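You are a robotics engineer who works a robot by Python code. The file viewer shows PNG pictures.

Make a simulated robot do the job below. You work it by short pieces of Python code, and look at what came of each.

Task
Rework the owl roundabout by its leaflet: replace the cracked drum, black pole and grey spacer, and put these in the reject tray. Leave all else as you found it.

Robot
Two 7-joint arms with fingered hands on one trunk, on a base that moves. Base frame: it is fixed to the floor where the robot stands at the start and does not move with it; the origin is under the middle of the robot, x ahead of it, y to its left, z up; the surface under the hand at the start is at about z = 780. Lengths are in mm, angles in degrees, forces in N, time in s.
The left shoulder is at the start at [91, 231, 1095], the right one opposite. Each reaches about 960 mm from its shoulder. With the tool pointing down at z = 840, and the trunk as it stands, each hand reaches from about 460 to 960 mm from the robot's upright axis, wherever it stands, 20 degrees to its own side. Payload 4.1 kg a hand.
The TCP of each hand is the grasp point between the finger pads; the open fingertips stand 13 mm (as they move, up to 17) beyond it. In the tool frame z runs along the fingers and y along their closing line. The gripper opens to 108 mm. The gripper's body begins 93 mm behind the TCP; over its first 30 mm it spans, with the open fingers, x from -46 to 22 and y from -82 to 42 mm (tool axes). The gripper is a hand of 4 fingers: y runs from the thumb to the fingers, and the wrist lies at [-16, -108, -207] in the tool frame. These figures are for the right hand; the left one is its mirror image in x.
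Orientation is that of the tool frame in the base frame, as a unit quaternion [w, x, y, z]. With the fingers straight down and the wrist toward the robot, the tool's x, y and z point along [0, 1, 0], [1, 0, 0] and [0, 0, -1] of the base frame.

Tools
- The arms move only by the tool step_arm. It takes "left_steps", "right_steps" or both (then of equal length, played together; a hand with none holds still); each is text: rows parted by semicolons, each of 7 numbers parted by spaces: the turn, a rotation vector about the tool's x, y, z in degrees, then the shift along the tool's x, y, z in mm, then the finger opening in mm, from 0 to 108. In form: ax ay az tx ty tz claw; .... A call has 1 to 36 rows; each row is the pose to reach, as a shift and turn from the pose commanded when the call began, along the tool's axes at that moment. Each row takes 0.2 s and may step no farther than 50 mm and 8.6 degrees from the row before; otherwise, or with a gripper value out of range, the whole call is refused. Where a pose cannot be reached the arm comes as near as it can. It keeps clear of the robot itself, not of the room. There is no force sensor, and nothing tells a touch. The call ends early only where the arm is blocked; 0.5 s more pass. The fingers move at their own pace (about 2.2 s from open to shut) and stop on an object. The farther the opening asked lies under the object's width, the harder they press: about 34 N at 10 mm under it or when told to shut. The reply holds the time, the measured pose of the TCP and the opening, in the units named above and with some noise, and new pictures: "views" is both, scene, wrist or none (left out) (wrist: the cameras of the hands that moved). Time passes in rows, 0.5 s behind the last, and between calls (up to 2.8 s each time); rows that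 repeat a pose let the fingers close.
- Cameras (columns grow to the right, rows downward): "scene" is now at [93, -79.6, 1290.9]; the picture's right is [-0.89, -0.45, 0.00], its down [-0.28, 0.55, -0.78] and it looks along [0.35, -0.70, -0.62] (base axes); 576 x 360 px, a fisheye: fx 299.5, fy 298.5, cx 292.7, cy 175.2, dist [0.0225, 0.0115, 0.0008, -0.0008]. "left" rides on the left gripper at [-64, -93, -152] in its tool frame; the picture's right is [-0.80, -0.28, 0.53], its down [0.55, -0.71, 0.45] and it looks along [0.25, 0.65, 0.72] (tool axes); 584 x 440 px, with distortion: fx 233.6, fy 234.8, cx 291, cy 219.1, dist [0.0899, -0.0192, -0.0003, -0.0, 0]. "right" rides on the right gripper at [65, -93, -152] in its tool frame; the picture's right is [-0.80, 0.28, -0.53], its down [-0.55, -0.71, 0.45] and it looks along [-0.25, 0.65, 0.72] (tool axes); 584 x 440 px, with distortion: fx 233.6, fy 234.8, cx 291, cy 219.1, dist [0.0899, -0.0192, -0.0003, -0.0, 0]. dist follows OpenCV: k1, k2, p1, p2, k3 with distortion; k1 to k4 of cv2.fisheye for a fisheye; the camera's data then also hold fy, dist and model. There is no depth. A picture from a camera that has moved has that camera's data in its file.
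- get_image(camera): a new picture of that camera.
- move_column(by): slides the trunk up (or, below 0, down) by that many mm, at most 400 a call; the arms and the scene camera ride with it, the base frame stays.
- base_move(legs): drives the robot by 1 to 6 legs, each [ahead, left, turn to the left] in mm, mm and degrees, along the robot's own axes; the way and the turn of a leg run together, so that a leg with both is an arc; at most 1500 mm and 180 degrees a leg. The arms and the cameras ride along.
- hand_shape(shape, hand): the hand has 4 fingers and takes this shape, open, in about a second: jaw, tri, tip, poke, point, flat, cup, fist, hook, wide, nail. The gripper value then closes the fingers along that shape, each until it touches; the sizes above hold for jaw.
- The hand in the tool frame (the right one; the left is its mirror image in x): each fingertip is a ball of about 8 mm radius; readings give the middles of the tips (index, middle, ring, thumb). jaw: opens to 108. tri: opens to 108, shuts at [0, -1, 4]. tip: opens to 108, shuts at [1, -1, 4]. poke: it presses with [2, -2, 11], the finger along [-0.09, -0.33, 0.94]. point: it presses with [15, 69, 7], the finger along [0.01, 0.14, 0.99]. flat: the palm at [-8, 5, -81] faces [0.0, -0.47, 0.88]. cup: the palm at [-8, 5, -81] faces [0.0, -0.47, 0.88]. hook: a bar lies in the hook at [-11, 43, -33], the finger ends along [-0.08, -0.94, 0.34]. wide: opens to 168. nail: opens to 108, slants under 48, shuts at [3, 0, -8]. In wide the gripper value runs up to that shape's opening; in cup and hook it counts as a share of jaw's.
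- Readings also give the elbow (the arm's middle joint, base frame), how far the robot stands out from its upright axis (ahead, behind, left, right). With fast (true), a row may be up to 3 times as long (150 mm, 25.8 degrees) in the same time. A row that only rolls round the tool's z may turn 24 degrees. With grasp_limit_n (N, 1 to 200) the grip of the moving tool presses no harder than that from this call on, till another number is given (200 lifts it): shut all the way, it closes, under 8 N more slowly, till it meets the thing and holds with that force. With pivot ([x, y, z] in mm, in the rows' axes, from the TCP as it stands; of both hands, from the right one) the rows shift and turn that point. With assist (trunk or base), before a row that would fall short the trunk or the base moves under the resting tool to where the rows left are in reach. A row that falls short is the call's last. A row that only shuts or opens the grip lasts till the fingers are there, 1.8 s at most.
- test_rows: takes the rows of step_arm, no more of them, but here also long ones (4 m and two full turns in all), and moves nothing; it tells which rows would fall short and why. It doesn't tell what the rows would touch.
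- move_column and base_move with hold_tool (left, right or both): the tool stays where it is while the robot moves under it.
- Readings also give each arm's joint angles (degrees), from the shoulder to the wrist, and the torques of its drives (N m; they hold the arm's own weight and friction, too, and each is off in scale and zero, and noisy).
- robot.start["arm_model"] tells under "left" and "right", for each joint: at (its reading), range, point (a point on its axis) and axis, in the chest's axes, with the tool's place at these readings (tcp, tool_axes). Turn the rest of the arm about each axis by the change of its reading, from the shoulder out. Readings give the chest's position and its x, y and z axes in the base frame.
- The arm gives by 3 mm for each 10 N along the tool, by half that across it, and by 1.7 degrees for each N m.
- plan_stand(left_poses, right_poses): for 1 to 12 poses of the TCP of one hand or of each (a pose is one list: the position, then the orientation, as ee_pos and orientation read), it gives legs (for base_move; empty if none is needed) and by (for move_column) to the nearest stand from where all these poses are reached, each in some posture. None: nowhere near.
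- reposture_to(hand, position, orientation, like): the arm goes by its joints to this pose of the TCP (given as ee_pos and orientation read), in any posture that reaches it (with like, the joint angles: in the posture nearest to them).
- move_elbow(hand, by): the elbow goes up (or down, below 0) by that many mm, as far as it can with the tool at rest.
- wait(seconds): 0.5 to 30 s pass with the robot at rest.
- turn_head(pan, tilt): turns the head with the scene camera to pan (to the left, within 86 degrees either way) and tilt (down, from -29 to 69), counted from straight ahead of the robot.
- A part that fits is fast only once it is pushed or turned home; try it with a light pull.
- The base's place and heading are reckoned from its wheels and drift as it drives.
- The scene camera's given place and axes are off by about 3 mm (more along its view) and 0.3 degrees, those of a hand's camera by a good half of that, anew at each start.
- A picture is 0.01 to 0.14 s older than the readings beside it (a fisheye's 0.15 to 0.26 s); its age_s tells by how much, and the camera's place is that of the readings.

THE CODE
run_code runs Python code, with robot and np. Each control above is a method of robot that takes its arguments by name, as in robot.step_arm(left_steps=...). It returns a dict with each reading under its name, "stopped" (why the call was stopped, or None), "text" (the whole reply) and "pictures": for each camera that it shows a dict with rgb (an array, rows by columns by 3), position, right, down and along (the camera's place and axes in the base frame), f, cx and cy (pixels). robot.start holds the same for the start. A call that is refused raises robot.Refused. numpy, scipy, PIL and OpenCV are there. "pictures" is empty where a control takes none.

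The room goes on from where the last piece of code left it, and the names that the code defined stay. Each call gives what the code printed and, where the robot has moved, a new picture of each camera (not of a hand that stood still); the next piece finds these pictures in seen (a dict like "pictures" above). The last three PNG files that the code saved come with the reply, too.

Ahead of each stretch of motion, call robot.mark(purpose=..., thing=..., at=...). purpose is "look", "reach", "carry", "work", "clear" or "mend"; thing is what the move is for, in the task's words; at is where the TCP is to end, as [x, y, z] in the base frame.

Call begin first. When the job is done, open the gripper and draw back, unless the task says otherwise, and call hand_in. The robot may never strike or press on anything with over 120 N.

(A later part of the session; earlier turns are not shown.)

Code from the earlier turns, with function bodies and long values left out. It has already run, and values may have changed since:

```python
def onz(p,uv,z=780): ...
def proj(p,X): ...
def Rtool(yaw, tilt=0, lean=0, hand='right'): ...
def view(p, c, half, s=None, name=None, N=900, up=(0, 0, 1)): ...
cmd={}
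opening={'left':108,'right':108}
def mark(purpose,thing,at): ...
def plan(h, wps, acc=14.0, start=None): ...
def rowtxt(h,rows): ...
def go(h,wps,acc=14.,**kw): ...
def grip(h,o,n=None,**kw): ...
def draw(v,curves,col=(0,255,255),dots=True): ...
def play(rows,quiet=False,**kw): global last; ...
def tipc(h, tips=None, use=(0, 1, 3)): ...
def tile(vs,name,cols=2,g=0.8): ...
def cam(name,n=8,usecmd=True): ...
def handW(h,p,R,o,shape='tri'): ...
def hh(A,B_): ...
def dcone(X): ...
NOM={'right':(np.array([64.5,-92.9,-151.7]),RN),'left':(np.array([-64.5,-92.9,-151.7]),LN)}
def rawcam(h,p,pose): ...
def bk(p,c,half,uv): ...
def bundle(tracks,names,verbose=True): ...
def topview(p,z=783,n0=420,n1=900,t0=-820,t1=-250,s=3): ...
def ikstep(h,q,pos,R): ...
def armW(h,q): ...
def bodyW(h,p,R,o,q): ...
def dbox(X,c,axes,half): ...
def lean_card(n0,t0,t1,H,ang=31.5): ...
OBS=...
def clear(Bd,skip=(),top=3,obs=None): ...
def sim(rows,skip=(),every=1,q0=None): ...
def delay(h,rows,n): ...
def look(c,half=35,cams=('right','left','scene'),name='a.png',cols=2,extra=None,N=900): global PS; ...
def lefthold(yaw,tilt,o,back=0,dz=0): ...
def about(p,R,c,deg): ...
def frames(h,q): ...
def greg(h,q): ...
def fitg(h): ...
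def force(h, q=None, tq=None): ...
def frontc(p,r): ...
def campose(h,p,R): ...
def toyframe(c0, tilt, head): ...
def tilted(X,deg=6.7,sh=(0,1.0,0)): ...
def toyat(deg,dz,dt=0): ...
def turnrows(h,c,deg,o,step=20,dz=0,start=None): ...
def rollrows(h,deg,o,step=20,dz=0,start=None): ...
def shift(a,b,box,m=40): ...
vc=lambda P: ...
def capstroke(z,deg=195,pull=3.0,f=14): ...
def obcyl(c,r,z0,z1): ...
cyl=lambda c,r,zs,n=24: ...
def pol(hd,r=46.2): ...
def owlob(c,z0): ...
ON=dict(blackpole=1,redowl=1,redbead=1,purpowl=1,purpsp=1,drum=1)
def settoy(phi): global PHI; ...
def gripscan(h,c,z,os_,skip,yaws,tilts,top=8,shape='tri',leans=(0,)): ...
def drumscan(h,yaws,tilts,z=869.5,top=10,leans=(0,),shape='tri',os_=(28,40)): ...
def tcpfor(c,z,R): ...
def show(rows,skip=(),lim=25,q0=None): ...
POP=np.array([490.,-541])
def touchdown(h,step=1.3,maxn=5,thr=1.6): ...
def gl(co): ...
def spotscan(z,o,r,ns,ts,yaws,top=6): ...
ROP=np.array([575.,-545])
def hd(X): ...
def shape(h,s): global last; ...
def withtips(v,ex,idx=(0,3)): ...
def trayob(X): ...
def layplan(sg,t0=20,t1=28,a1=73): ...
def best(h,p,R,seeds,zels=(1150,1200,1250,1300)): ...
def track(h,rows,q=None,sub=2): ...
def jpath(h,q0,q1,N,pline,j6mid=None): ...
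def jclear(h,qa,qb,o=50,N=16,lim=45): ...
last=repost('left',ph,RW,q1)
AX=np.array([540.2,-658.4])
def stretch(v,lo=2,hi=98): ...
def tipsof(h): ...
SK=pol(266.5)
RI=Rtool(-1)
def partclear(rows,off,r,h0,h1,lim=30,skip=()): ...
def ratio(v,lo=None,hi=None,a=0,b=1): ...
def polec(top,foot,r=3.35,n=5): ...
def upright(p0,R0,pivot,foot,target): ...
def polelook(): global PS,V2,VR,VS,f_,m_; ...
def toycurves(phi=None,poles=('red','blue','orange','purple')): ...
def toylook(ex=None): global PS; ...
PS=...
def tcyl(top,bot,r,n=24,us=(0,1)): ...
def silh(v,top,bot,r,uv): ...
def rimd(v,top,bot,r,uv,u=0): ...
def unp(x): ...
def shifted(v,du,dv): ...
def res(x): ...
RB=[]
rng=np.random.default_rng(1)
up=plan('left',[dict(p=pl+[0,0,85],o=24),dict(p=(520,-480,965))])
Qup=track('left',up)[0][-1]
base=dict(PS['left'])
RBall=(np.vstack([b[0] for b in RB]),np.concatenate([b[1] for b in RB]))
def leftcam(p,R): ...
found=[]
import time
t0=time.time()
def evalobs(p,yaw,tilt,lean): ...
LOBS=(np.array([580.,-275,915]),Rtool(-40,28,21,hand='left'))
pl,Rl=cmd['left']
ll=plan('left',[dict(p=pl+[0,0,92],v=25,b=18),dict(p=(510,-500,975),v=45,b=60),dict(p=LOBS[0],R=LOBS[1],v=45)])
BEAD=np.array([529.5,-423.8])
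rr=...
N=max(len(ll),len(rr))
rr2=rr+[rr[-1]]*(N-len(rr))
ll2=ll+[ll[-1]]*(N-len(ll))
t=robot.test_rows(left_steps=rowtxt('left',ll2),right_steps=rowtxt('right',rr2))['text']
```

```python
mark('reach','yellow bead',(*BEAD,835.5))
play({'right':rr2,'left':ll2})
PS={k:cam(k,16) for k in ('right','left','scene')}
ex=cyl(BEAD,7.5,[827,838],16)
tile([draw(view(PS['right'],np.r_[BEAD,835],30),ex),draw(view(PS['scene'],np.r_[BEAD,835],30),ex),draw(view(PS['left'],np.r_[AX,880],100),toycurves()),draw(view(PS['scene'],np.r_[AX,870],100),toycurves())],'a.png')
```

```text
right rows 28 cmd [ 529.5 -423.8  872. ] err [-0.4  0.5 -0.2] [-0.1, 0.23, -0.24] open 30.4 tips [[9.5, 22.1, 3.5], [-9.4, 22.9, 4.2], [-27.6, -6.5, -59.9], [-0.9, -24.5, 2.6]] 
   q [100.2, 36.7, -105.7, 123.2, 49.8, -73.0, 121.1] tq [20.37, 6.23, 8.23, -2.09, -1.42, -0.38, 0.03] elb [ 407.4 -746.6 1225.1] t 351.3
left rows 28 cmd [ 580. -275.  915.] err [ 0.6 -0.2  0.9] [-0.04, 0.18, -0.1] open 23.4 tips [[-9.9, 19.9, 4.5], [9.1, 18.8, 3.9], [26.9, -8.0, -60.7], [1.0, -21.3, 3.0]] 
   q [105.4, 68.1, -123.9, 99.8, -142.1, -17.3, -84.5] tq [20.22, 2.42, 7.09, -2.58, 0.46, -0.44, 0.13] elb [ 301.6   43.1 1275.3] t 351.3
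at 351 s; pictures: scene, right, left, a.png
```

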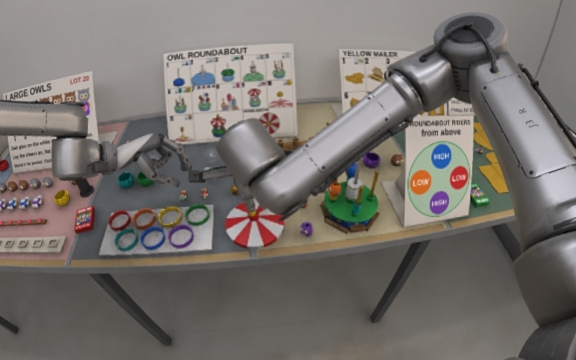

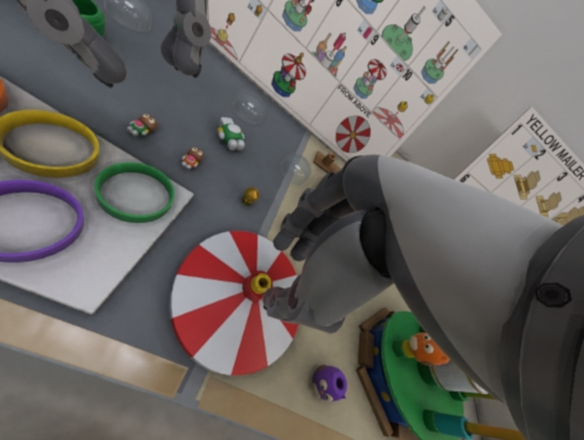

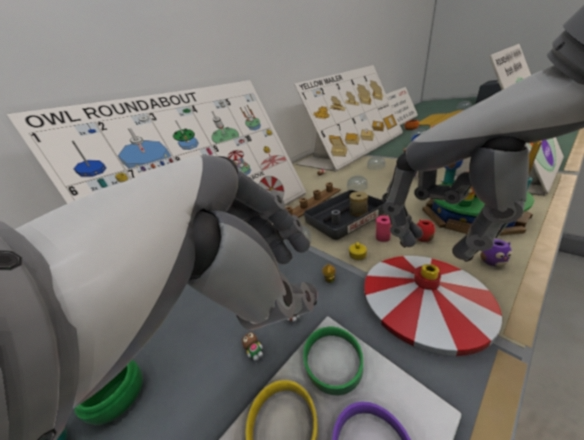

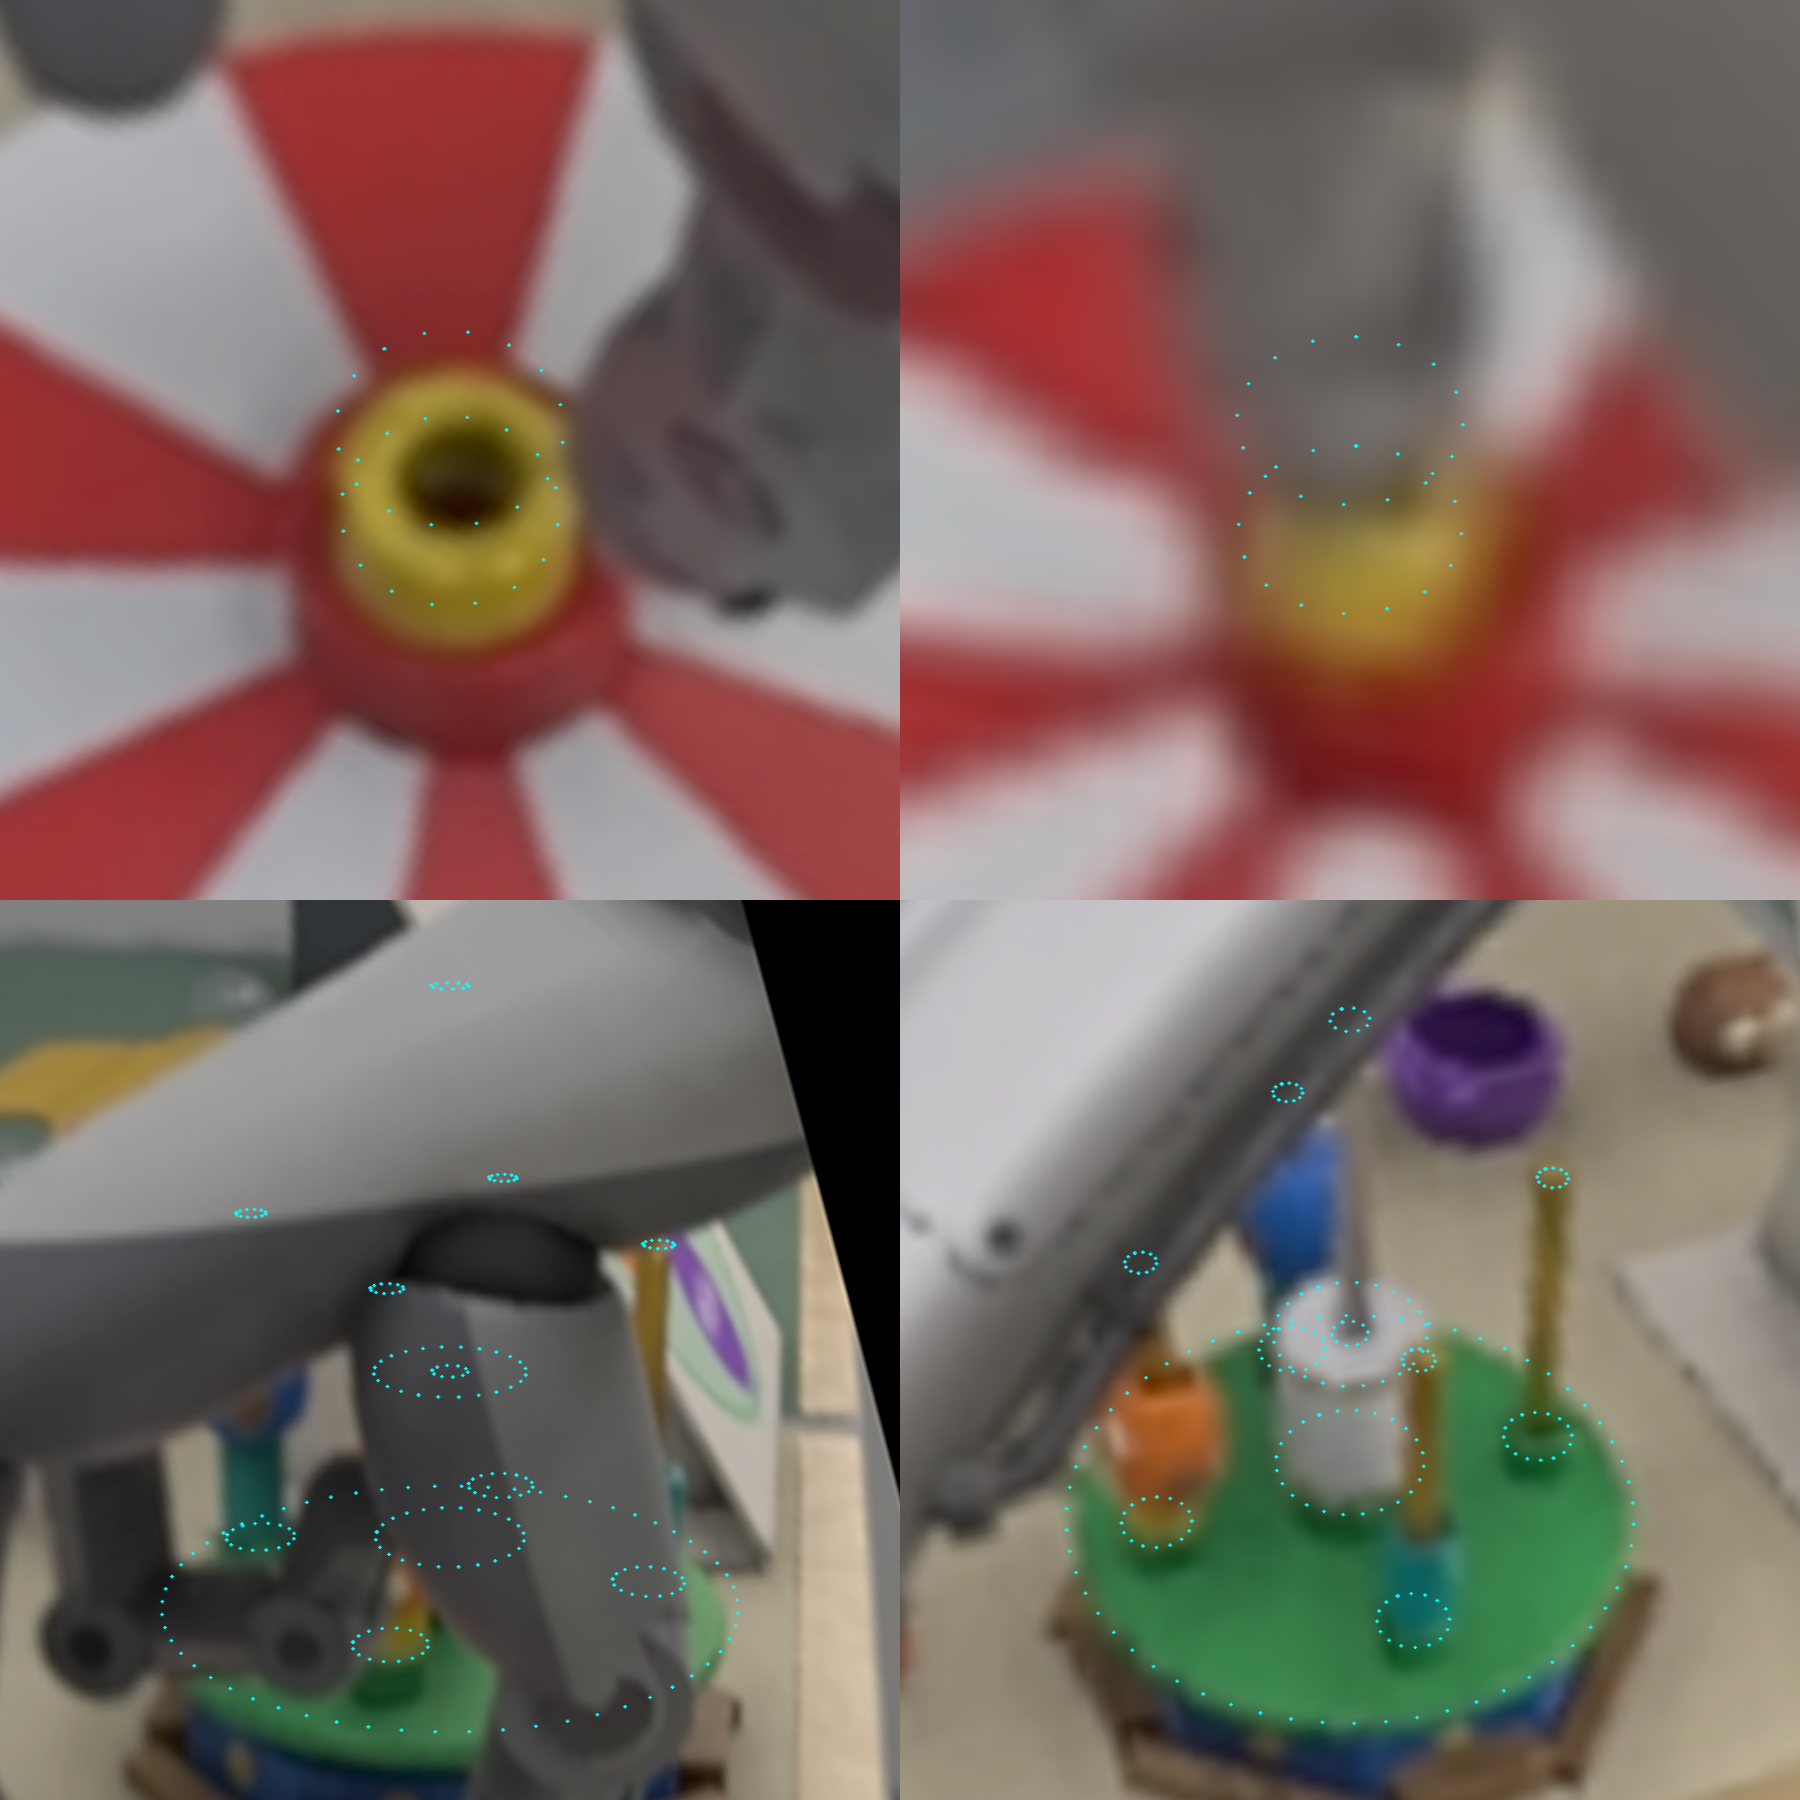

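```python
vr=view(PS['right'],np.r_[BEAD,835],30); vl=view(PS['left'],np.r_[BEAD,835],30)
for z in (832,833,834,835): print(z,onz(vr,(462,477),z))
b=onz(vr,(462,477),833.5)
tile([draw(vr,cyl(b,7.8,[822.5,833.5])),draw(vl,cyl(b,7.8,[822.5,833.5]))],'a.png')
```

```text
832 [ 528.7 -424.3  832. ]
833 [ 528.2 -423.9  833. ]
834 [ 527.8 -423.6  834. ]
835 [ 527.3 -423.2  835. ]
at 351 s; pictures: a.png
```

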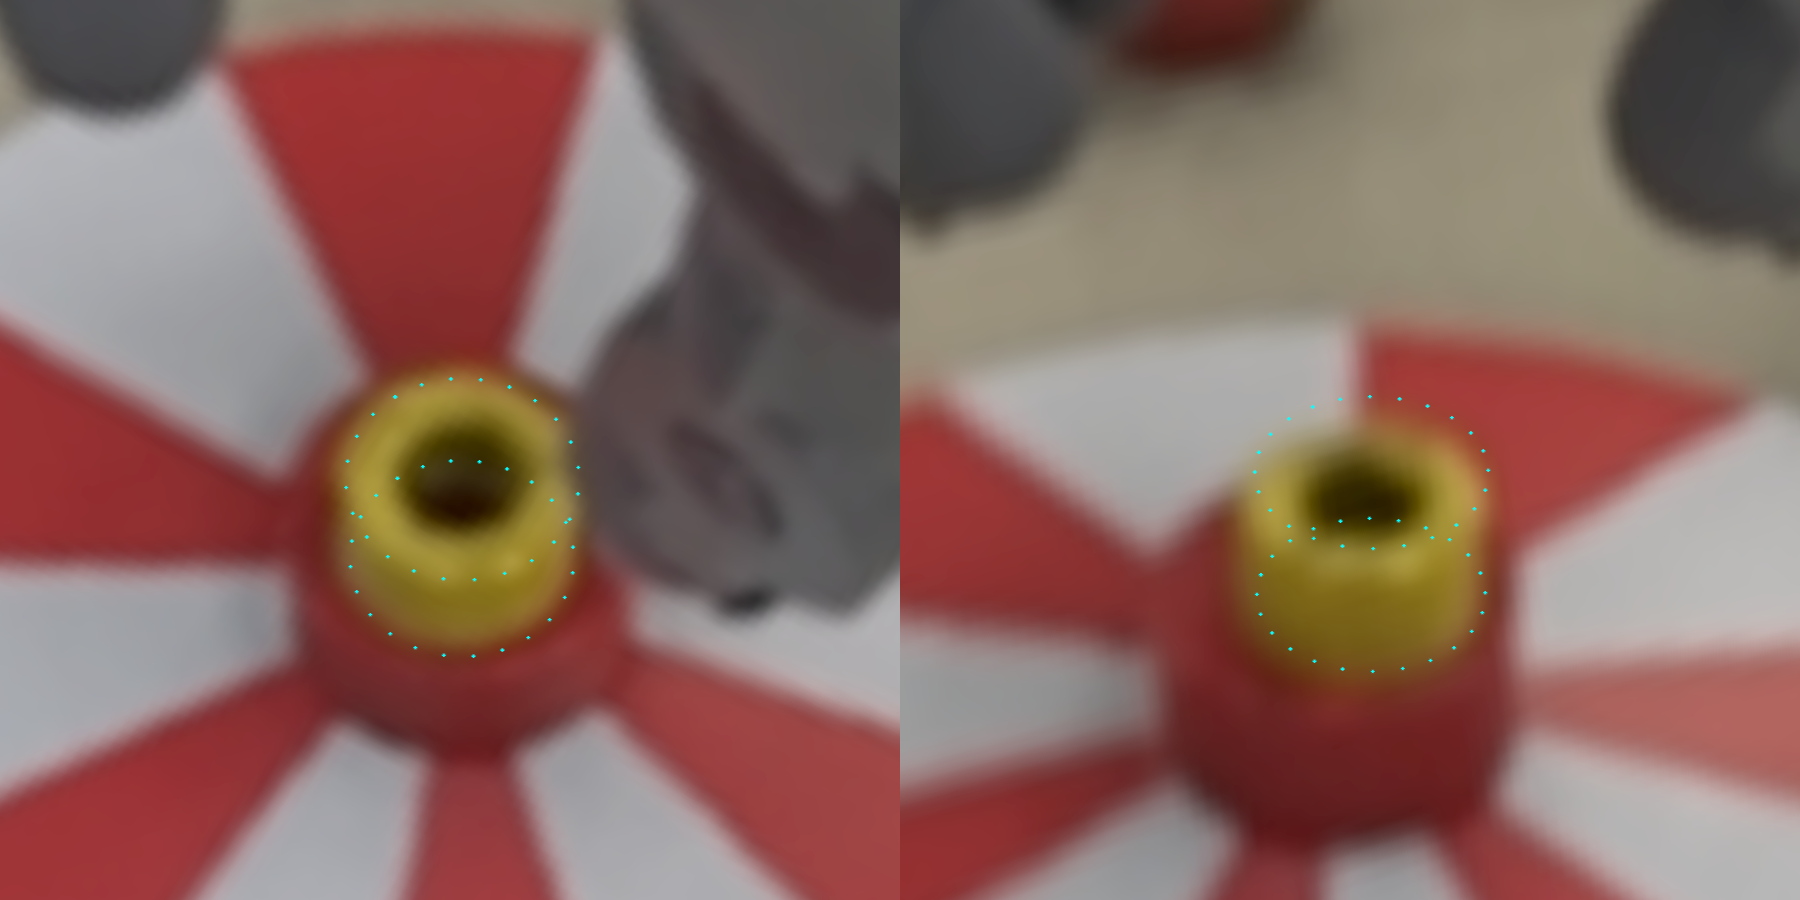

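```python
go('right',[dict(p=(528.6,-424.1,842),v=16,b=4),dict(p=(528.6,-424.1,834.5),v=6)],acc=9)
grip('right',0,4)
print(tipc('right'),force('right'))
PS={k:cam(k,16) for k in ('right','left')}
tile([view(PS[k],np.r_[BEAD,832],25) for k in PS],'a.png')
```

```text
right rows 5 cmd [ 528.6 -424.1  834.5] err [ 1.3 -1.7  0.2] [-0.1, 0.23, -0.24] open 30.4 tips [[9.5, 22.1, 3.5], [-9.4, 22.9, 4.2], [-27.6, -6.5, -59.9], [-0.9, -24.5, 2.6]] 
   q [96.5, 34.7, -108.1, 121.4, 44.8, -72.6, 123.1] tq [20.72, 6.35, 7.99, -1.04, -1.43, -0.49, 0.03] elb [ 414.4 -745.3 1196.5] t 352.6
right rows 1 cmd [ 528.6 -424.1  834.5] err [ 1.1 -1.9  0.6] [-0.1, 0.23, -0.24] open 9.1 tips [[9.1, 10.5, 4.7], [-9.1, 11.1, 3.9], [-27.5, -6.6, -63.8], [0.5, -12.9, 2.9]] 
   q [96.5, 34.8, -108.1, 121.4, 44.9, -72.6, 123.1] tq [20.8, 5.79, 7.93, -1.52, -1.46, -0.52, 0.07] elb [ 414.4 -745.3 1196.5] t 354.3
(array([ 0.7, -0.3]), np.float64(5.612173682579883), np.float64(-3.833333333333332)) ([-0.6, -0.2, 0.7], [0.9, 0.5, 1.0])
at 354 s; pictures: scene, right, a.png
```

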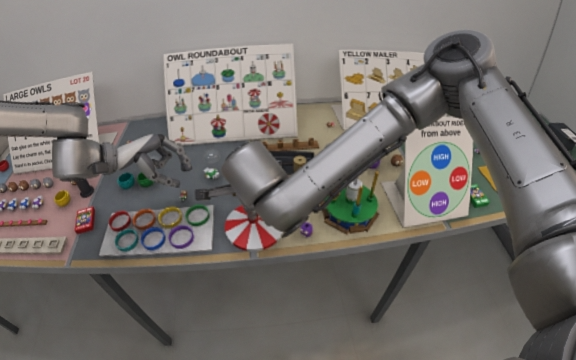

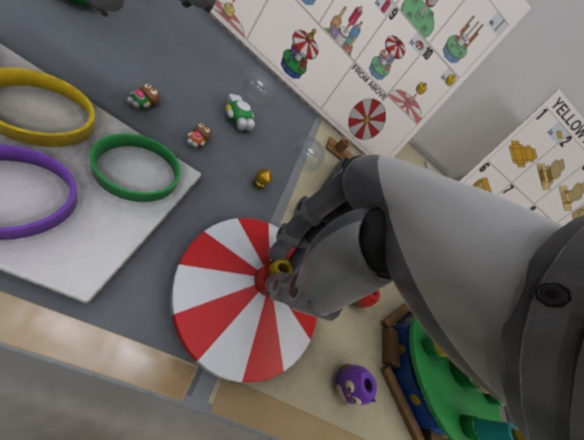

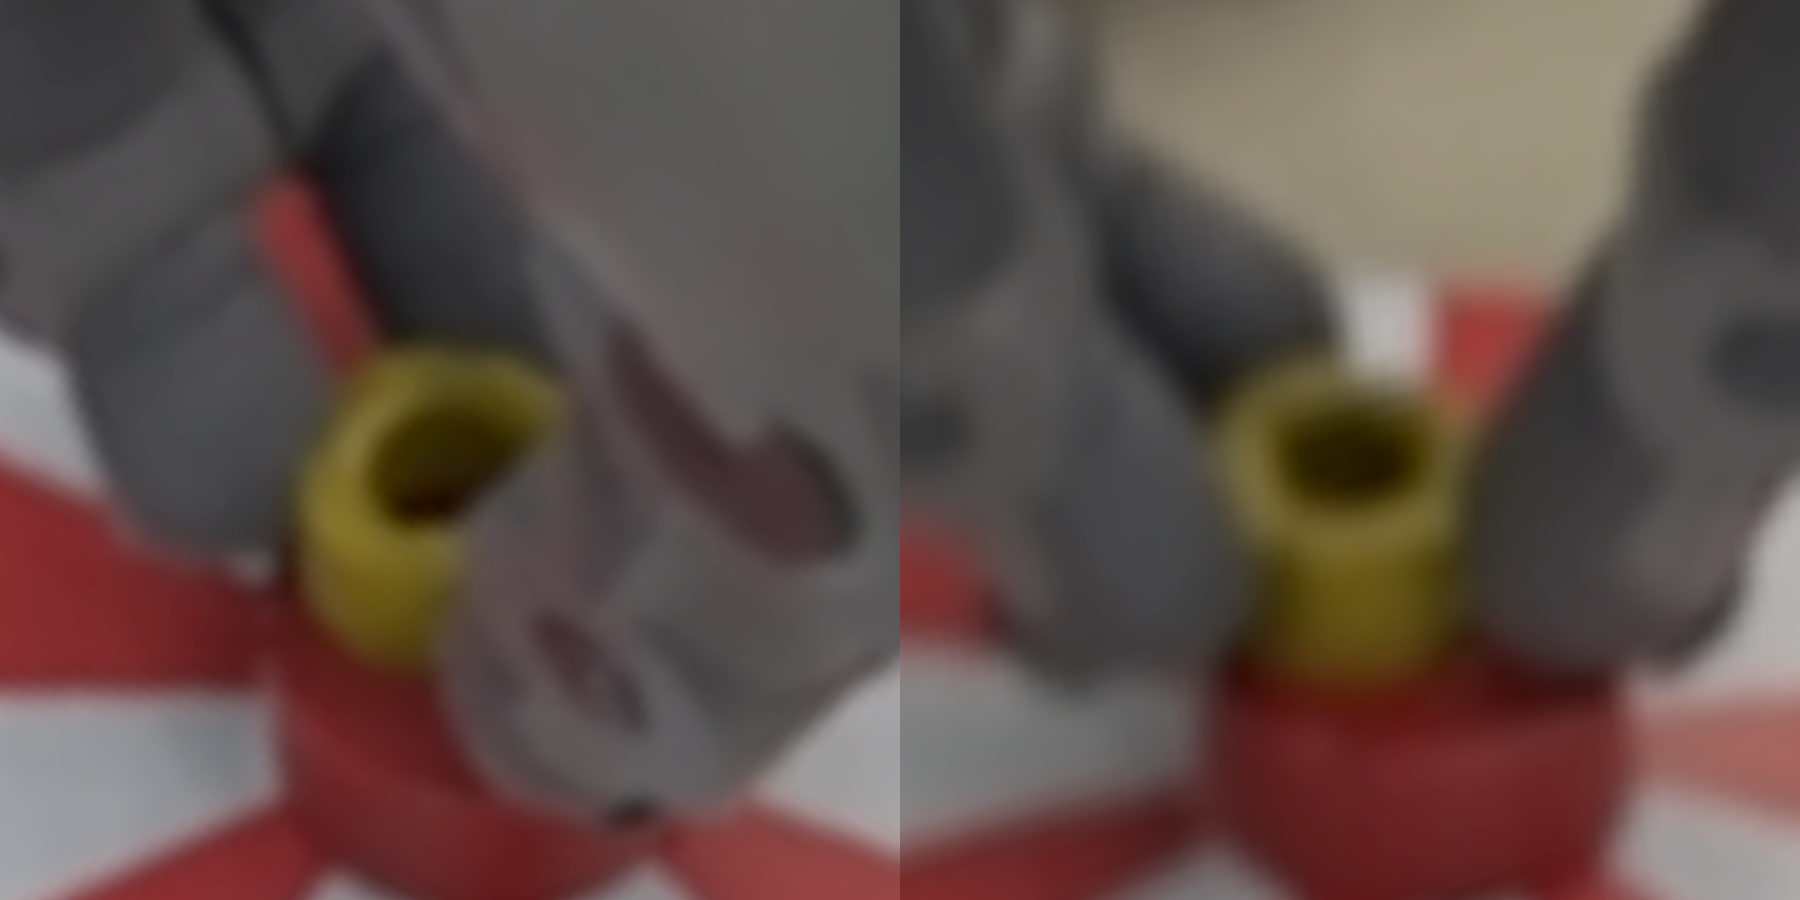

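```python
OBS.pop('p_bead',None)
RP=np.array([536.2,-703.0]); pr=cmd['right'][0]
rr=plan('right',[dict(p=pr+[0,0,45],v=20,b=25),dict(p=(531,-570,1000),v=38,b=60),dict(p=(RP[0]-.5,RP[1]-2,1000),v=34,b=35),dict(p=(RP[0]-.5,RP[1],940),v=20,b=5),dict(p=(RP[0]-.5,RP[1],927),v=7)],acc=10)
q=show({'right':rr}); partclear(rr,(0,0),8,-13,0)
mark('carry','yellow bead onto the new pole',(*RP,842))
play({'right':rr})
PS={k:cam(k,16) for k in ('right','left','scene')}
VV={k:view(PS[k],np.r_[RP,915],25) for k in PS}
tile([VV[k] for k in VV]+[view(PS['left'],np.r_[AX,890],100)],'a.png')
```

```text
rows 19 arm-arm (104.8, 'indextip', 'palm', 0)
  right [('canopy', 3.3, 'thumbtip', 0), ('t_pole_red', 8.6, 'thumbtip', 18), ('axle', 24.6, 'index', 16), ] q [  98.3   80.5 -110.5  134.7   46.4  -56.1   93.3] elb [ 242.7 -980.6 1251.7]
[('axle', 17.3), ('canopy', -5.7), ('t_pole_red', -3.0)]
right rows 19 cmd [ 535.7 -703.   927. ] err [ 1.1 -1.1  1.9] [-0.1, 0.23, -0.24] open 8.1 tips [[8.9, 10.3, 4.1], [-9.1, 11.1, 3.9], [-27.3, -6.2, -67.1], [0.5, -12.9, 2.9]] 
   q [98.4, 80.5, -110.9, 134.6, 46.3, -56.2, 93.4] tq [15.58, 2.4, 8.23, -2.19, -1.4, -0.21, 0.06] elb [ 240.9 -980.  1255.1] t 359.2
at 359 s; pictures: scene, right, a.png
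```

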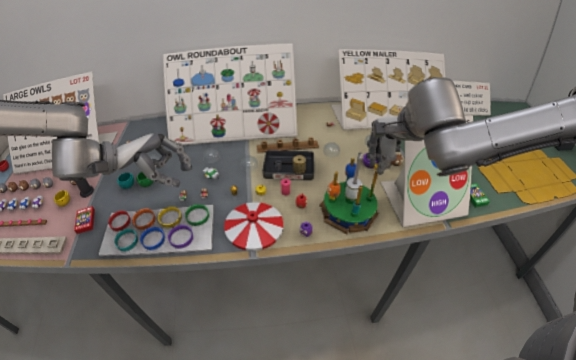

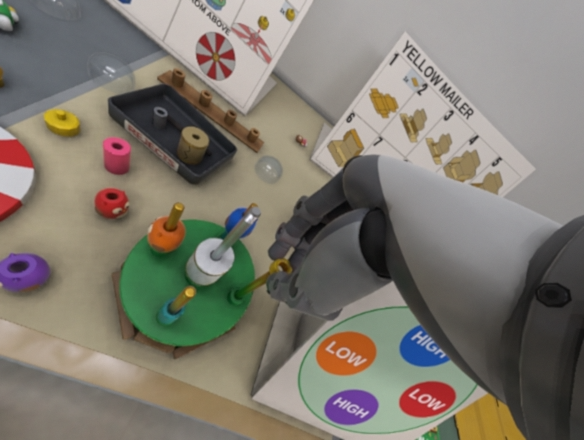

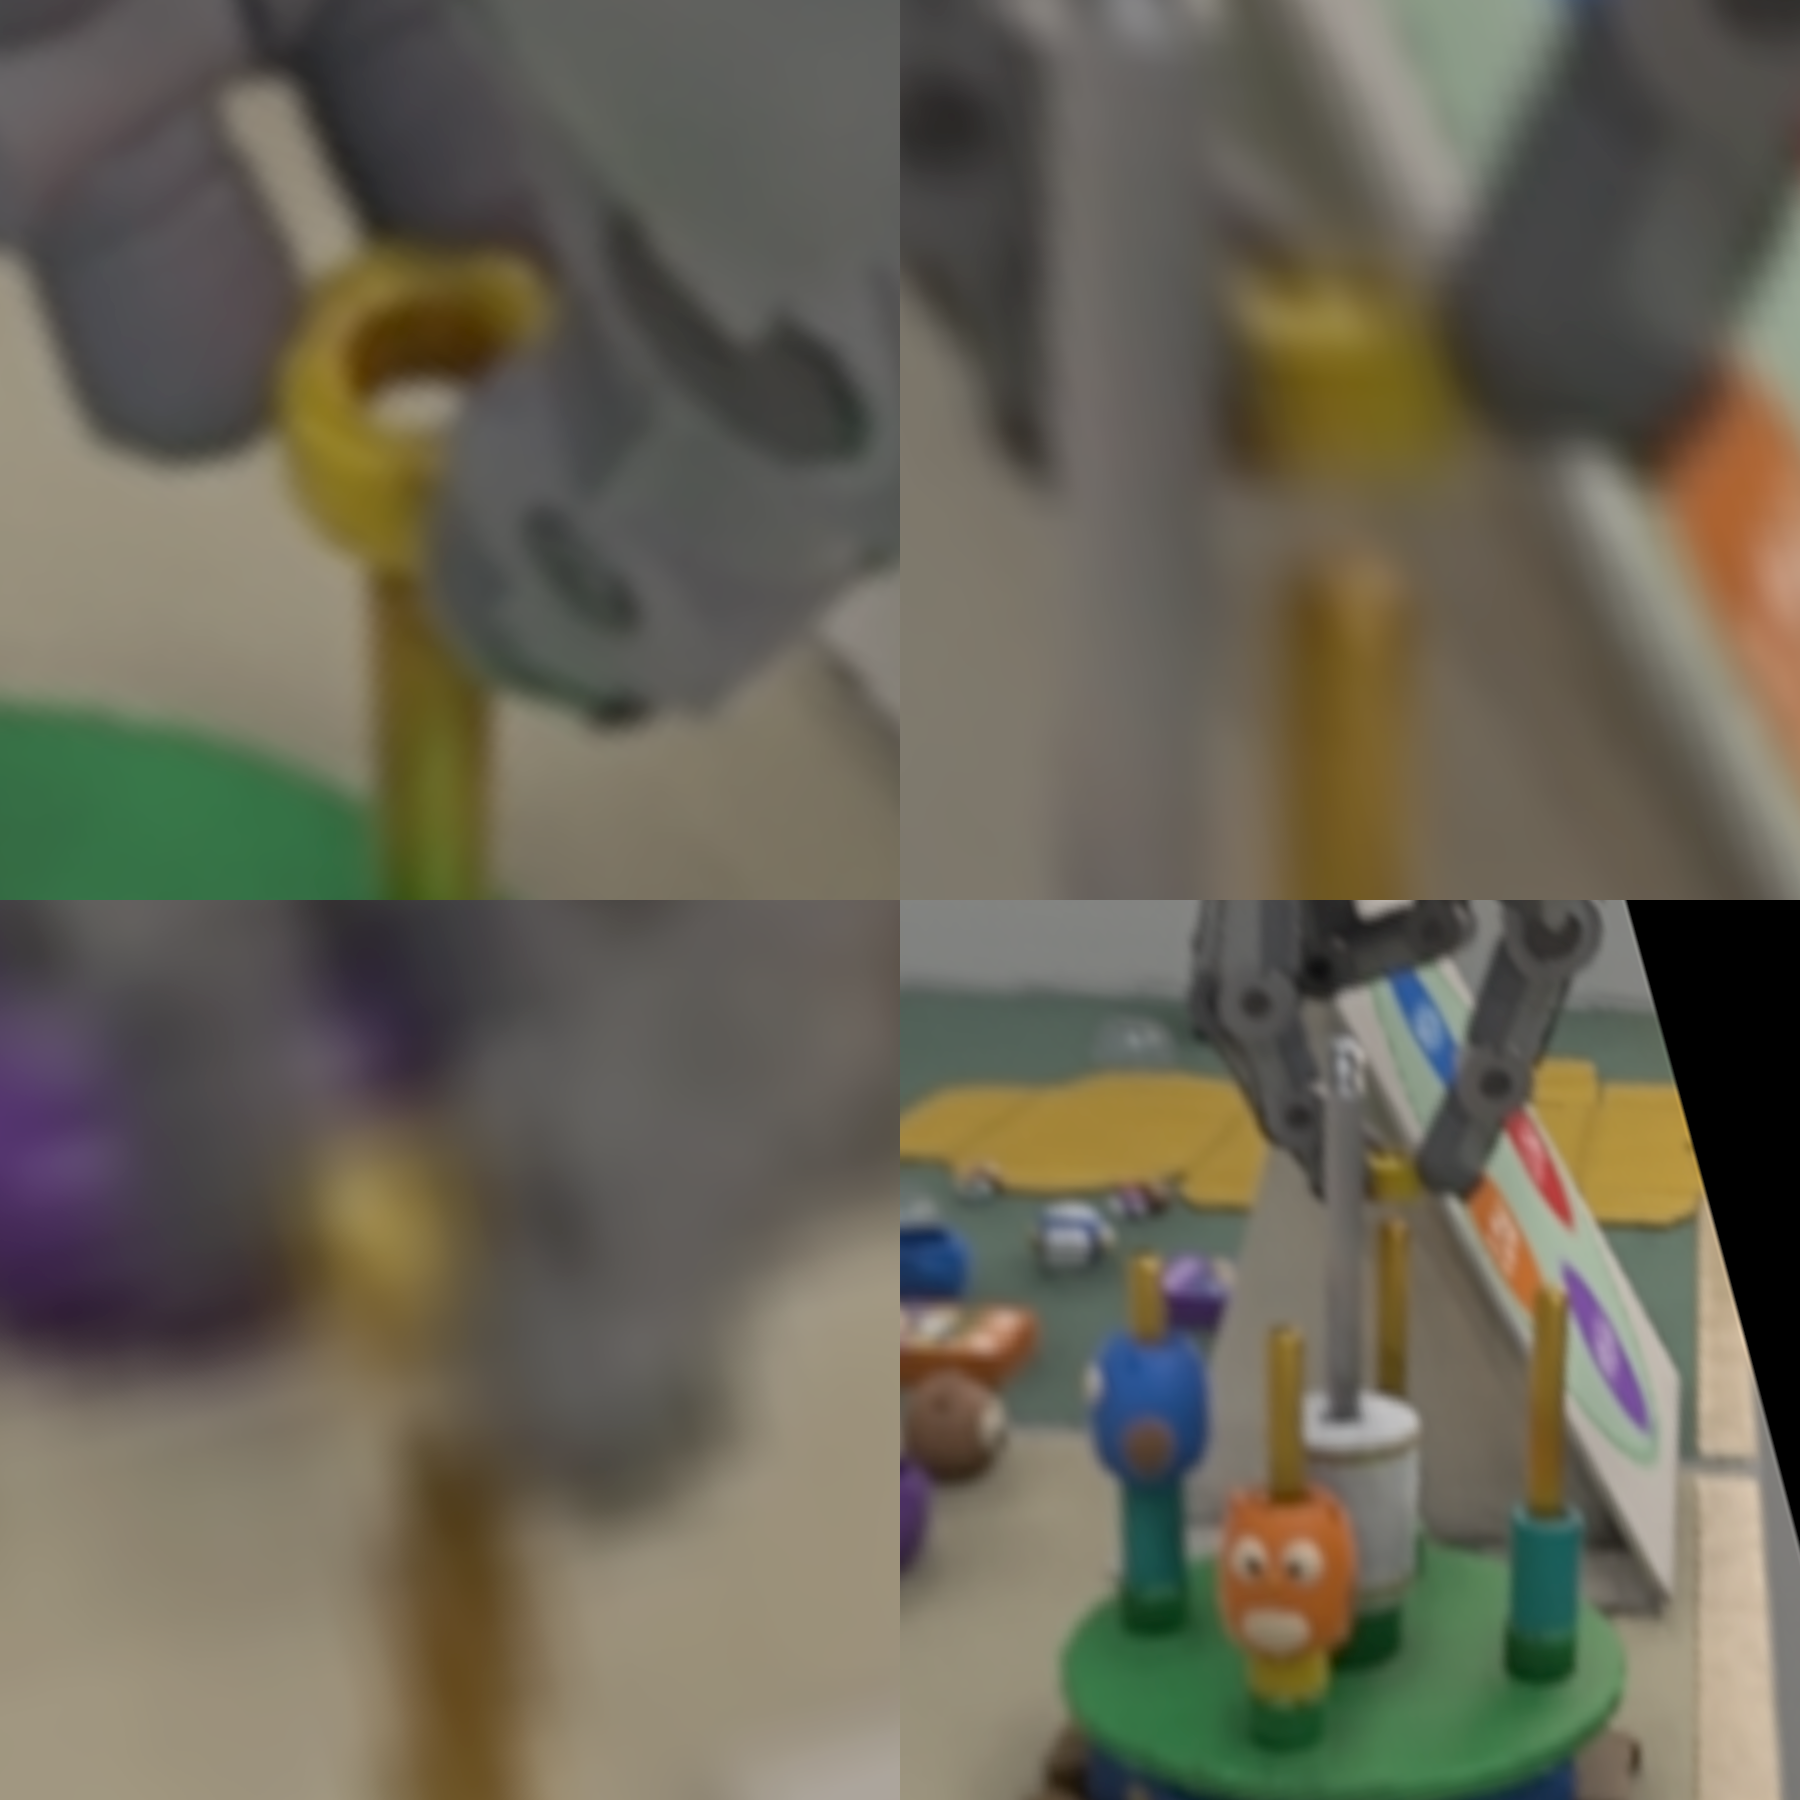

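```python
p0,R0=cmd['right']
play({'right':[(p0+[0,-0.1,-z],R0,0) for z in (2,4.5,7,9.5,12.5,16,19)]}); print(force('right'))
PS={k:cam(k,16) for k in ('right','left')}
tile([view(PS[k],np.r_[RP,900],25) for k in PS],'a.png')
```

```text
right rows 7 cmd [ 535.7 -703.1  908. ] err [-0.4 -0.5  0.1] [-0.1, 0.23, -0.24] open 8.1 tips [[8.9, 10.3, 4.1], [-9.1, 11.1, 3.9], [-27.3, -6.2, -67.1], [0.5, -12.9, 2.9]] 
   q [95.5, 79.6, -111.0, 134.2, 42.7, -55.9, 95.2] tq [15.92, 3.45, 8.18, -1.57, -1.46, -0.14, 0.09] elb [ 244.8 -979.3 1242. ] t 361.1
([-0.3, -0.1, 0.1], [1.0, 0.3, 1.0])
at 361 s; pictures: scene, right, a.png
```

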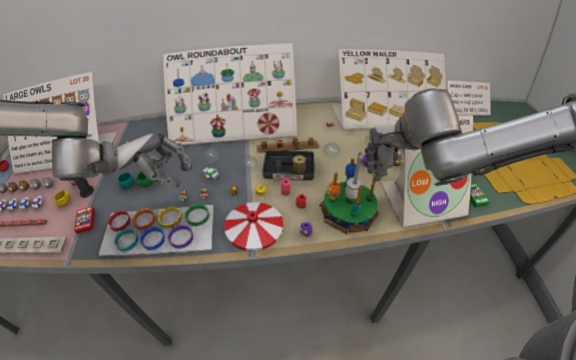

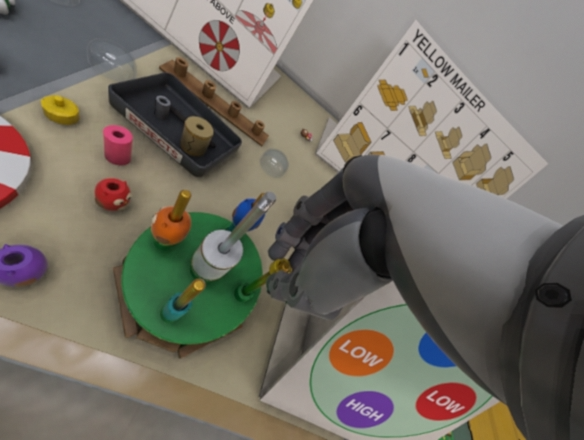

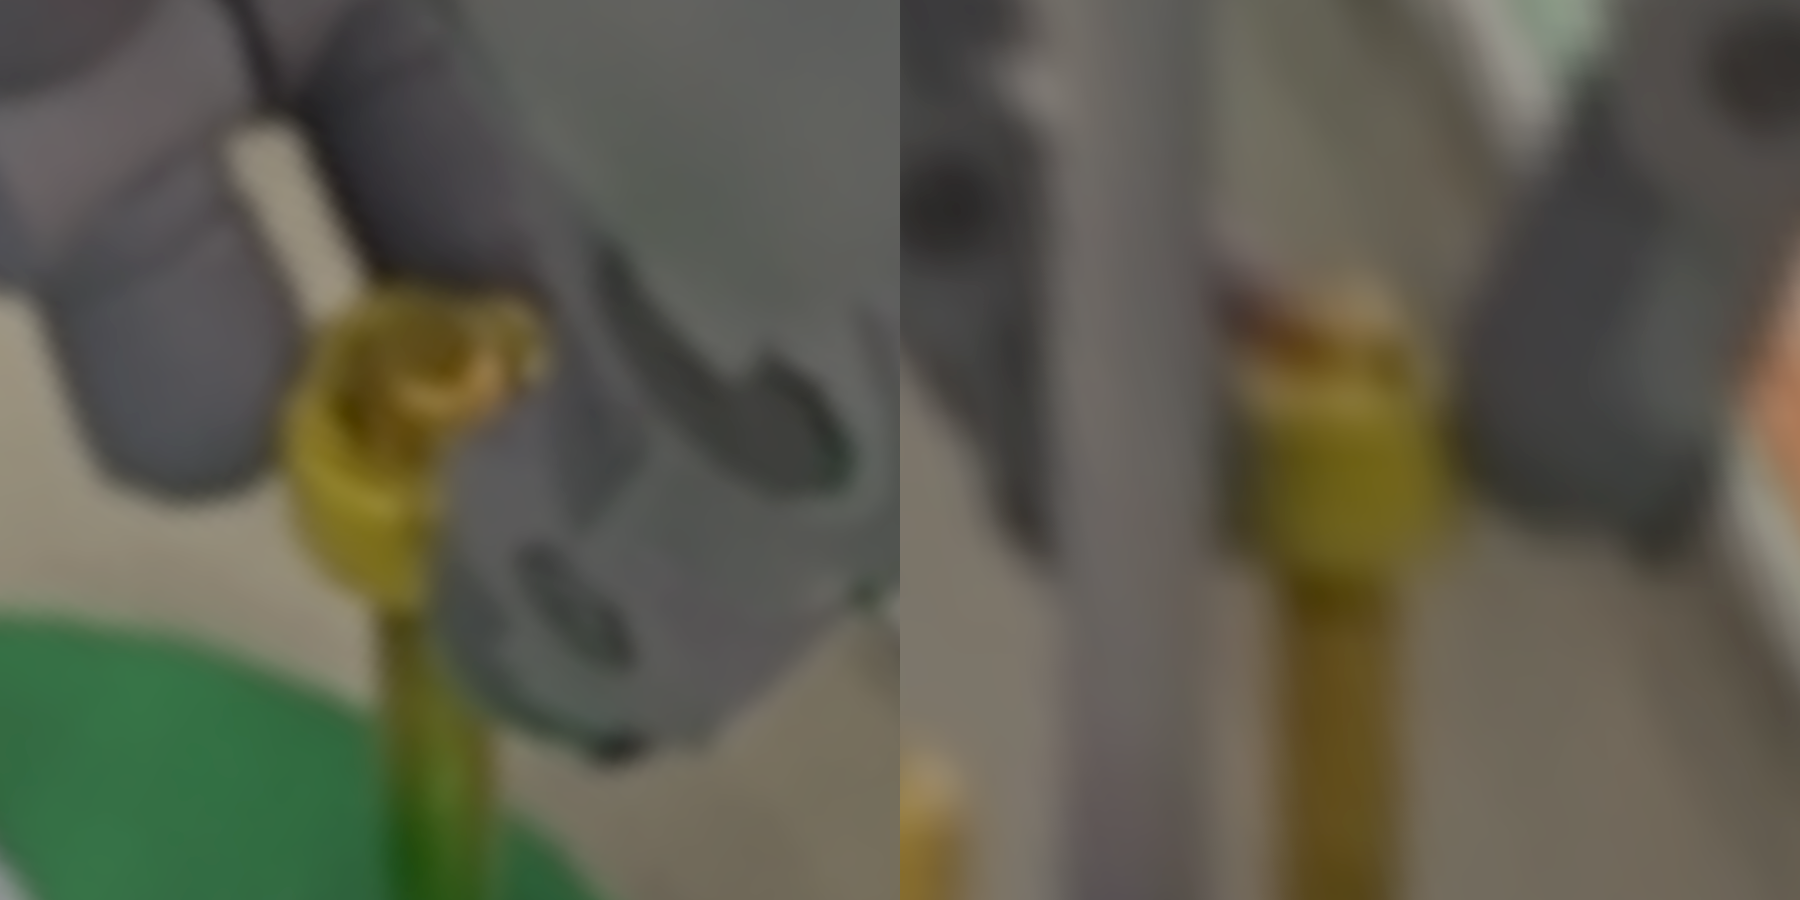

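```python
p0,R0=cmd['right']
tgt=np.array([535.9,-703.2,842.6])
go('right',[dict(p=tgt+[0,0,5],v=15,b=3),dict(p=tgt,v=3)],acc=8); print(force('right'))
mark('clear','yellow bead',tgt)
grip('right',26,quiet=True)
PS={k:cam(k,16) for k in ('right','left','scene')}
tile([view(PS['right'],np.r_[RP,850],35),view(PS['left'],np.r_[AX,870],90)],'a.png')
ON['redbead']=1; settoy(262.8)
print(ROP,POP)
RRo=Rtool(-16); pr=cmd['right'][0]
rr=plan('right',[dict(p=pr+[0,0,152],v=32,b=40),dict(p=(565,-590,1000),v=38,b=60,o=44),dict(p=(ROP[0],ROP[1],900),R=RRo,v=36,b=30),dict(p=(ROP[0],ROP[1],838),v=24)])
q=show({'right':rr})
q=show({'right':plan('right',[dict(p=(ROP[0],ROP[1],795.5),o=44)],start=rr[-1][:2])},q0={'right':q['right']})
```

```text
right rows 7 cmd [ 535.9 -703.2  842.6] err [-0.4  0.5  0.4] [-0.02, 0.16, -0.24] open 9.7 tips [[8.9, 10.3, 4.1], [-9.7, 9.7, 4.3], [-27.3, -6.2, -67.1], [0.1, -11.9, 3.1]] 
   q [86.8, 75.6, -112.5, 130.8, 31.0, -54.4, 101.5] tq [15.81, 4.75, 7.74, -0.66, -1.3, -0.07, 0.05] elb [ 265.5 -979.  1206.6] t 363.0
([-1.0, -0.7, 1.8], [1.1, 0.4, 1.1])
[ 575. -545.] [ 490. -541.]
rows 17 arm-arm (167.9, 'index', 'camera', 16)
  right [('t_sp_red', 4.0, 'thumbtip', 0), ('t_pole_red', 7.0, 'thumbtip', 0), ('t_owl_blue', 7.7, 'index', 0), ('t_sock_red', 10.7, 'thumbtip', 0), ('t_drum', 15.0, 'indextip', 0), ('t_deck', 16.4, 'thumbtip', 0), ('axle', 16.5, 'palm', 0), ('t_pole_blue', 18.5, 'index', 0), ('t_sp_blue', 19.5, 'index', 0), ('t_hub', 20.0, 'indextip', 0), ('p_red', 20.0, 'middletip', 16), ('sleeve', 20.0, 'indextip', 16), ('card', 21.3, 'palm', 0), ('t_owl_orange', 24.4, 'ring', 16), ] q [  95.2   47.1 -110.4  121.3   46.8  -72.1  124.8] elb [ 391.2 -824.3 1204.3]
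rows 4 arm-arm (156.3, 'indextip', 'camera', 3)
  right [('table', 4.3, 'thumbtip', 3), ('p_red', 7.9, 'middletip', 2), ('sleeve', 13.4, 'index', 3), ('t_pole_orange', 17.3, 'palm', 3), ('p_purple', 19.1, 'thumb', 3), ('t_deck', 20.8, 'ring', 3), ('t_owl_orange', 21.3, 'ring', 1), ] q [  91.    44.7 -112.2  118.5   42.   -71.3  126.9] elb [ 398.3 -819.  1173.5]
at 364 s; pictures: scene, right, a.png
```

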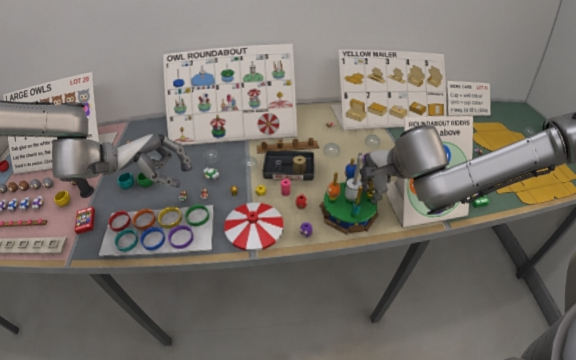

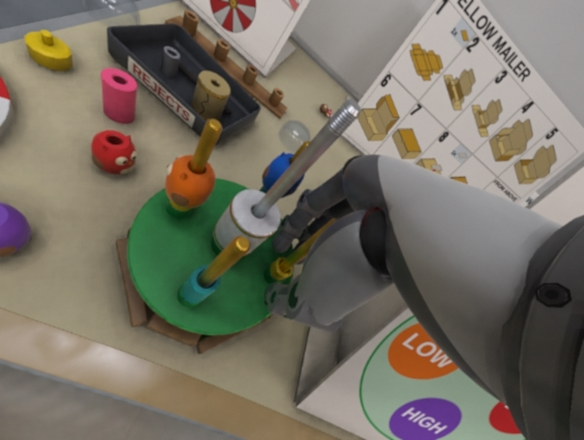

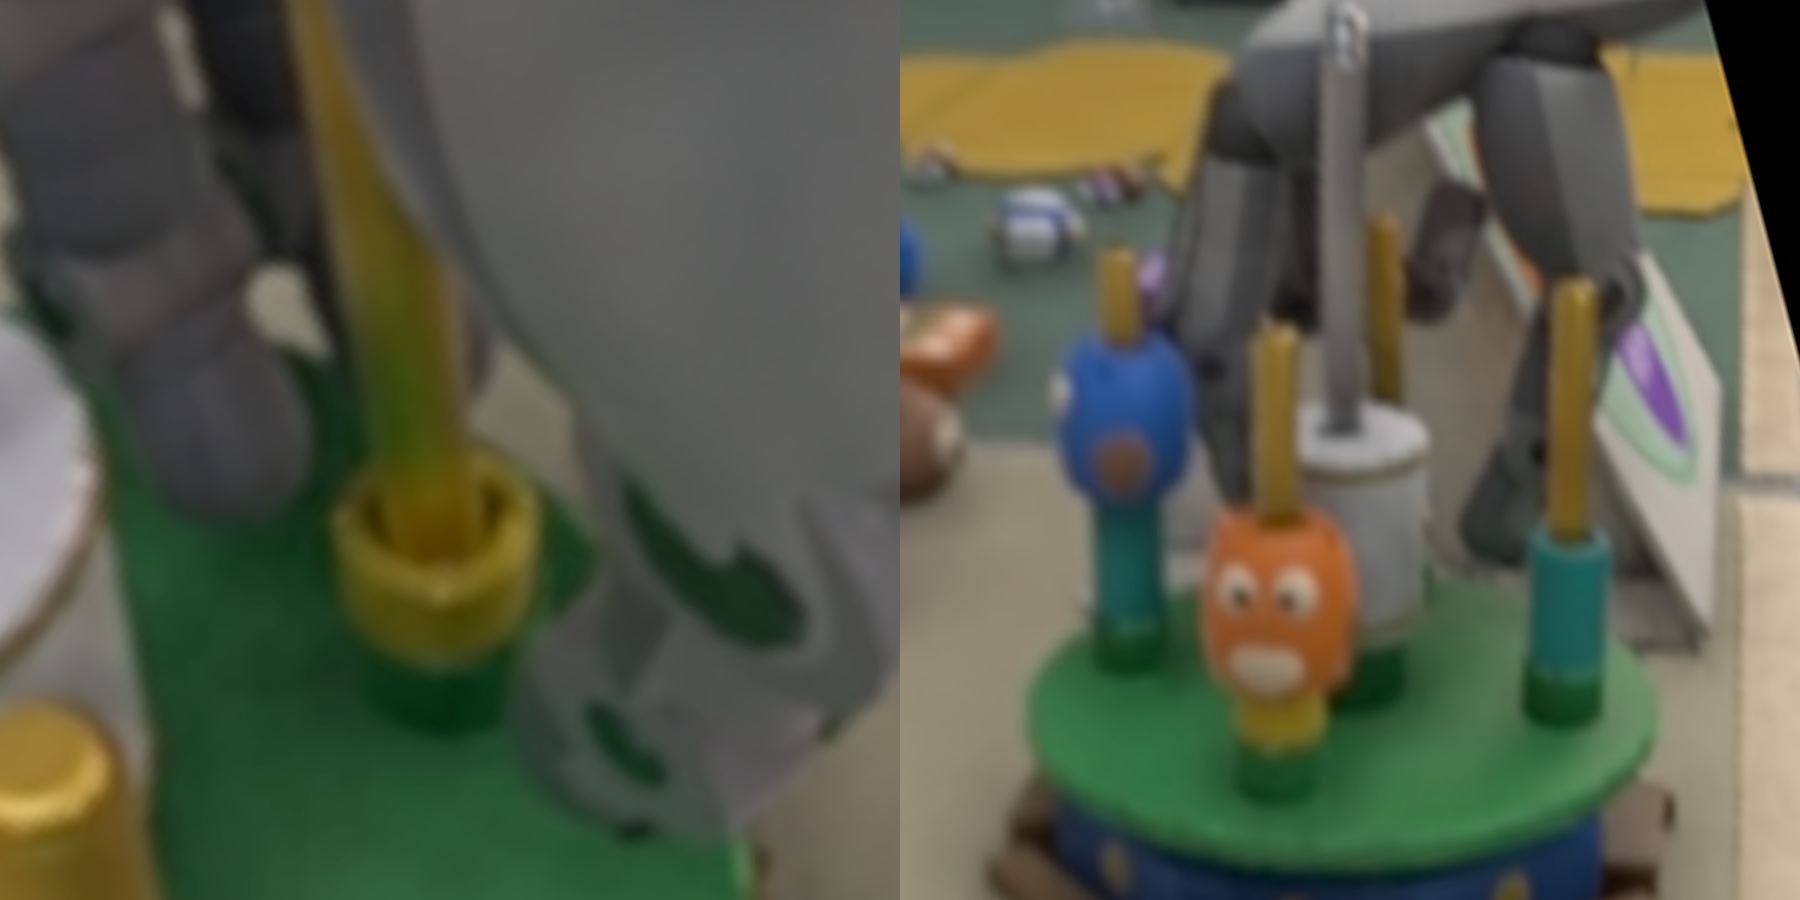

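```python
PS={k:cam(k,32) for k in ('right','left','scene')}
def vlines(phi,c=AX):
    out=[]
    for a in (0,90,180,270):
        q=np.array(c)+pol(phi+a)-AX; out+=cyl(q,3.4,[908,890,872,855],10)+cyl(q,8,[829.5],16)
    return out+cyl(c,4,[880,920,961],10)
vs=[view(PS['left'],np.r_[AX,885],75),view(PS['scene'],np.r_[AX,870],85),view(PS['right'],np.r_[AX,870],75)]
tile(vs+[draw(v,vlines(263.5)) for v in vs],'a.png',3)
tile([draw(view(PS['right'],np.r_[RP,872],45),vlines(263.5)),draw(view(PS['left'],np.r_[RP,890],35),vlines(263.5))],'b.png')
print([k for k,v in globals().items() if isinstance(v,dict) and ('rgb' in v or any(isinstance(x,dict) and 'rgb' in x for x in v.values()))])
```

```text
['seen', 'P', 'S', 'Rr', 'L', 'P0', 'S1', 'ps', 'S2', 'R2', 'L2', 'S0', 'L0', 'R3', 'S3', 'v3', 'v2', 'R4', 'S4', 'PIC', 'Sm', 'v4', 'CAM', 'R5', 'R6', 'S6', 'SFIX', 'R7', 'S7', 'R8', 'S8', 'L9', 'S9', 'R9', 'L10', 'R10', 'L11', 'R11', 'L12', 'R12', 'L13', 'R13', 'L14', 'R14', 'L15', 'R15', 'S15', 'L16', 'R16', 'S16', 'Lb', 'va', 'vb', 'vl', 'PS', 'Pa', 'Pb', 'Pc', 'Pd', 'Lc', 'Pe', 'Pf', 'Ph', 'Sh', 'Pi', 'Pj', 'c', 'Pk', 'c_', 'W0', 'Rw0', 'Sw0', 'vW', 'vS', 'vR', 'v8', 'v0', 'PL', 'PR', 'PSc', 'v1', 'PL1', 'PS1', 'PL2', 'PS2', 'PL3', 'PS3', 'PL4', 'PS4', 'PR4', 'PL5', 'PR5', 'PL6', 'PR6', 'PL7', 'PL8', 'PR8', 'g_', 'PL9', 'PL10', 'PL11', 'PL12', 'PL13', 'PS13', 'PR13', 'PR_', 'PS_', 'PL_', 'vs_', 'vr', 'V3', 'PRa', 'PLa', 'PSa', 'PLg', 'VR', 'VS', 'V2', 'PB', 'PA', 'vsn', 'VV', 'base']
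at 364 s; pictures: a.png, b.png
```

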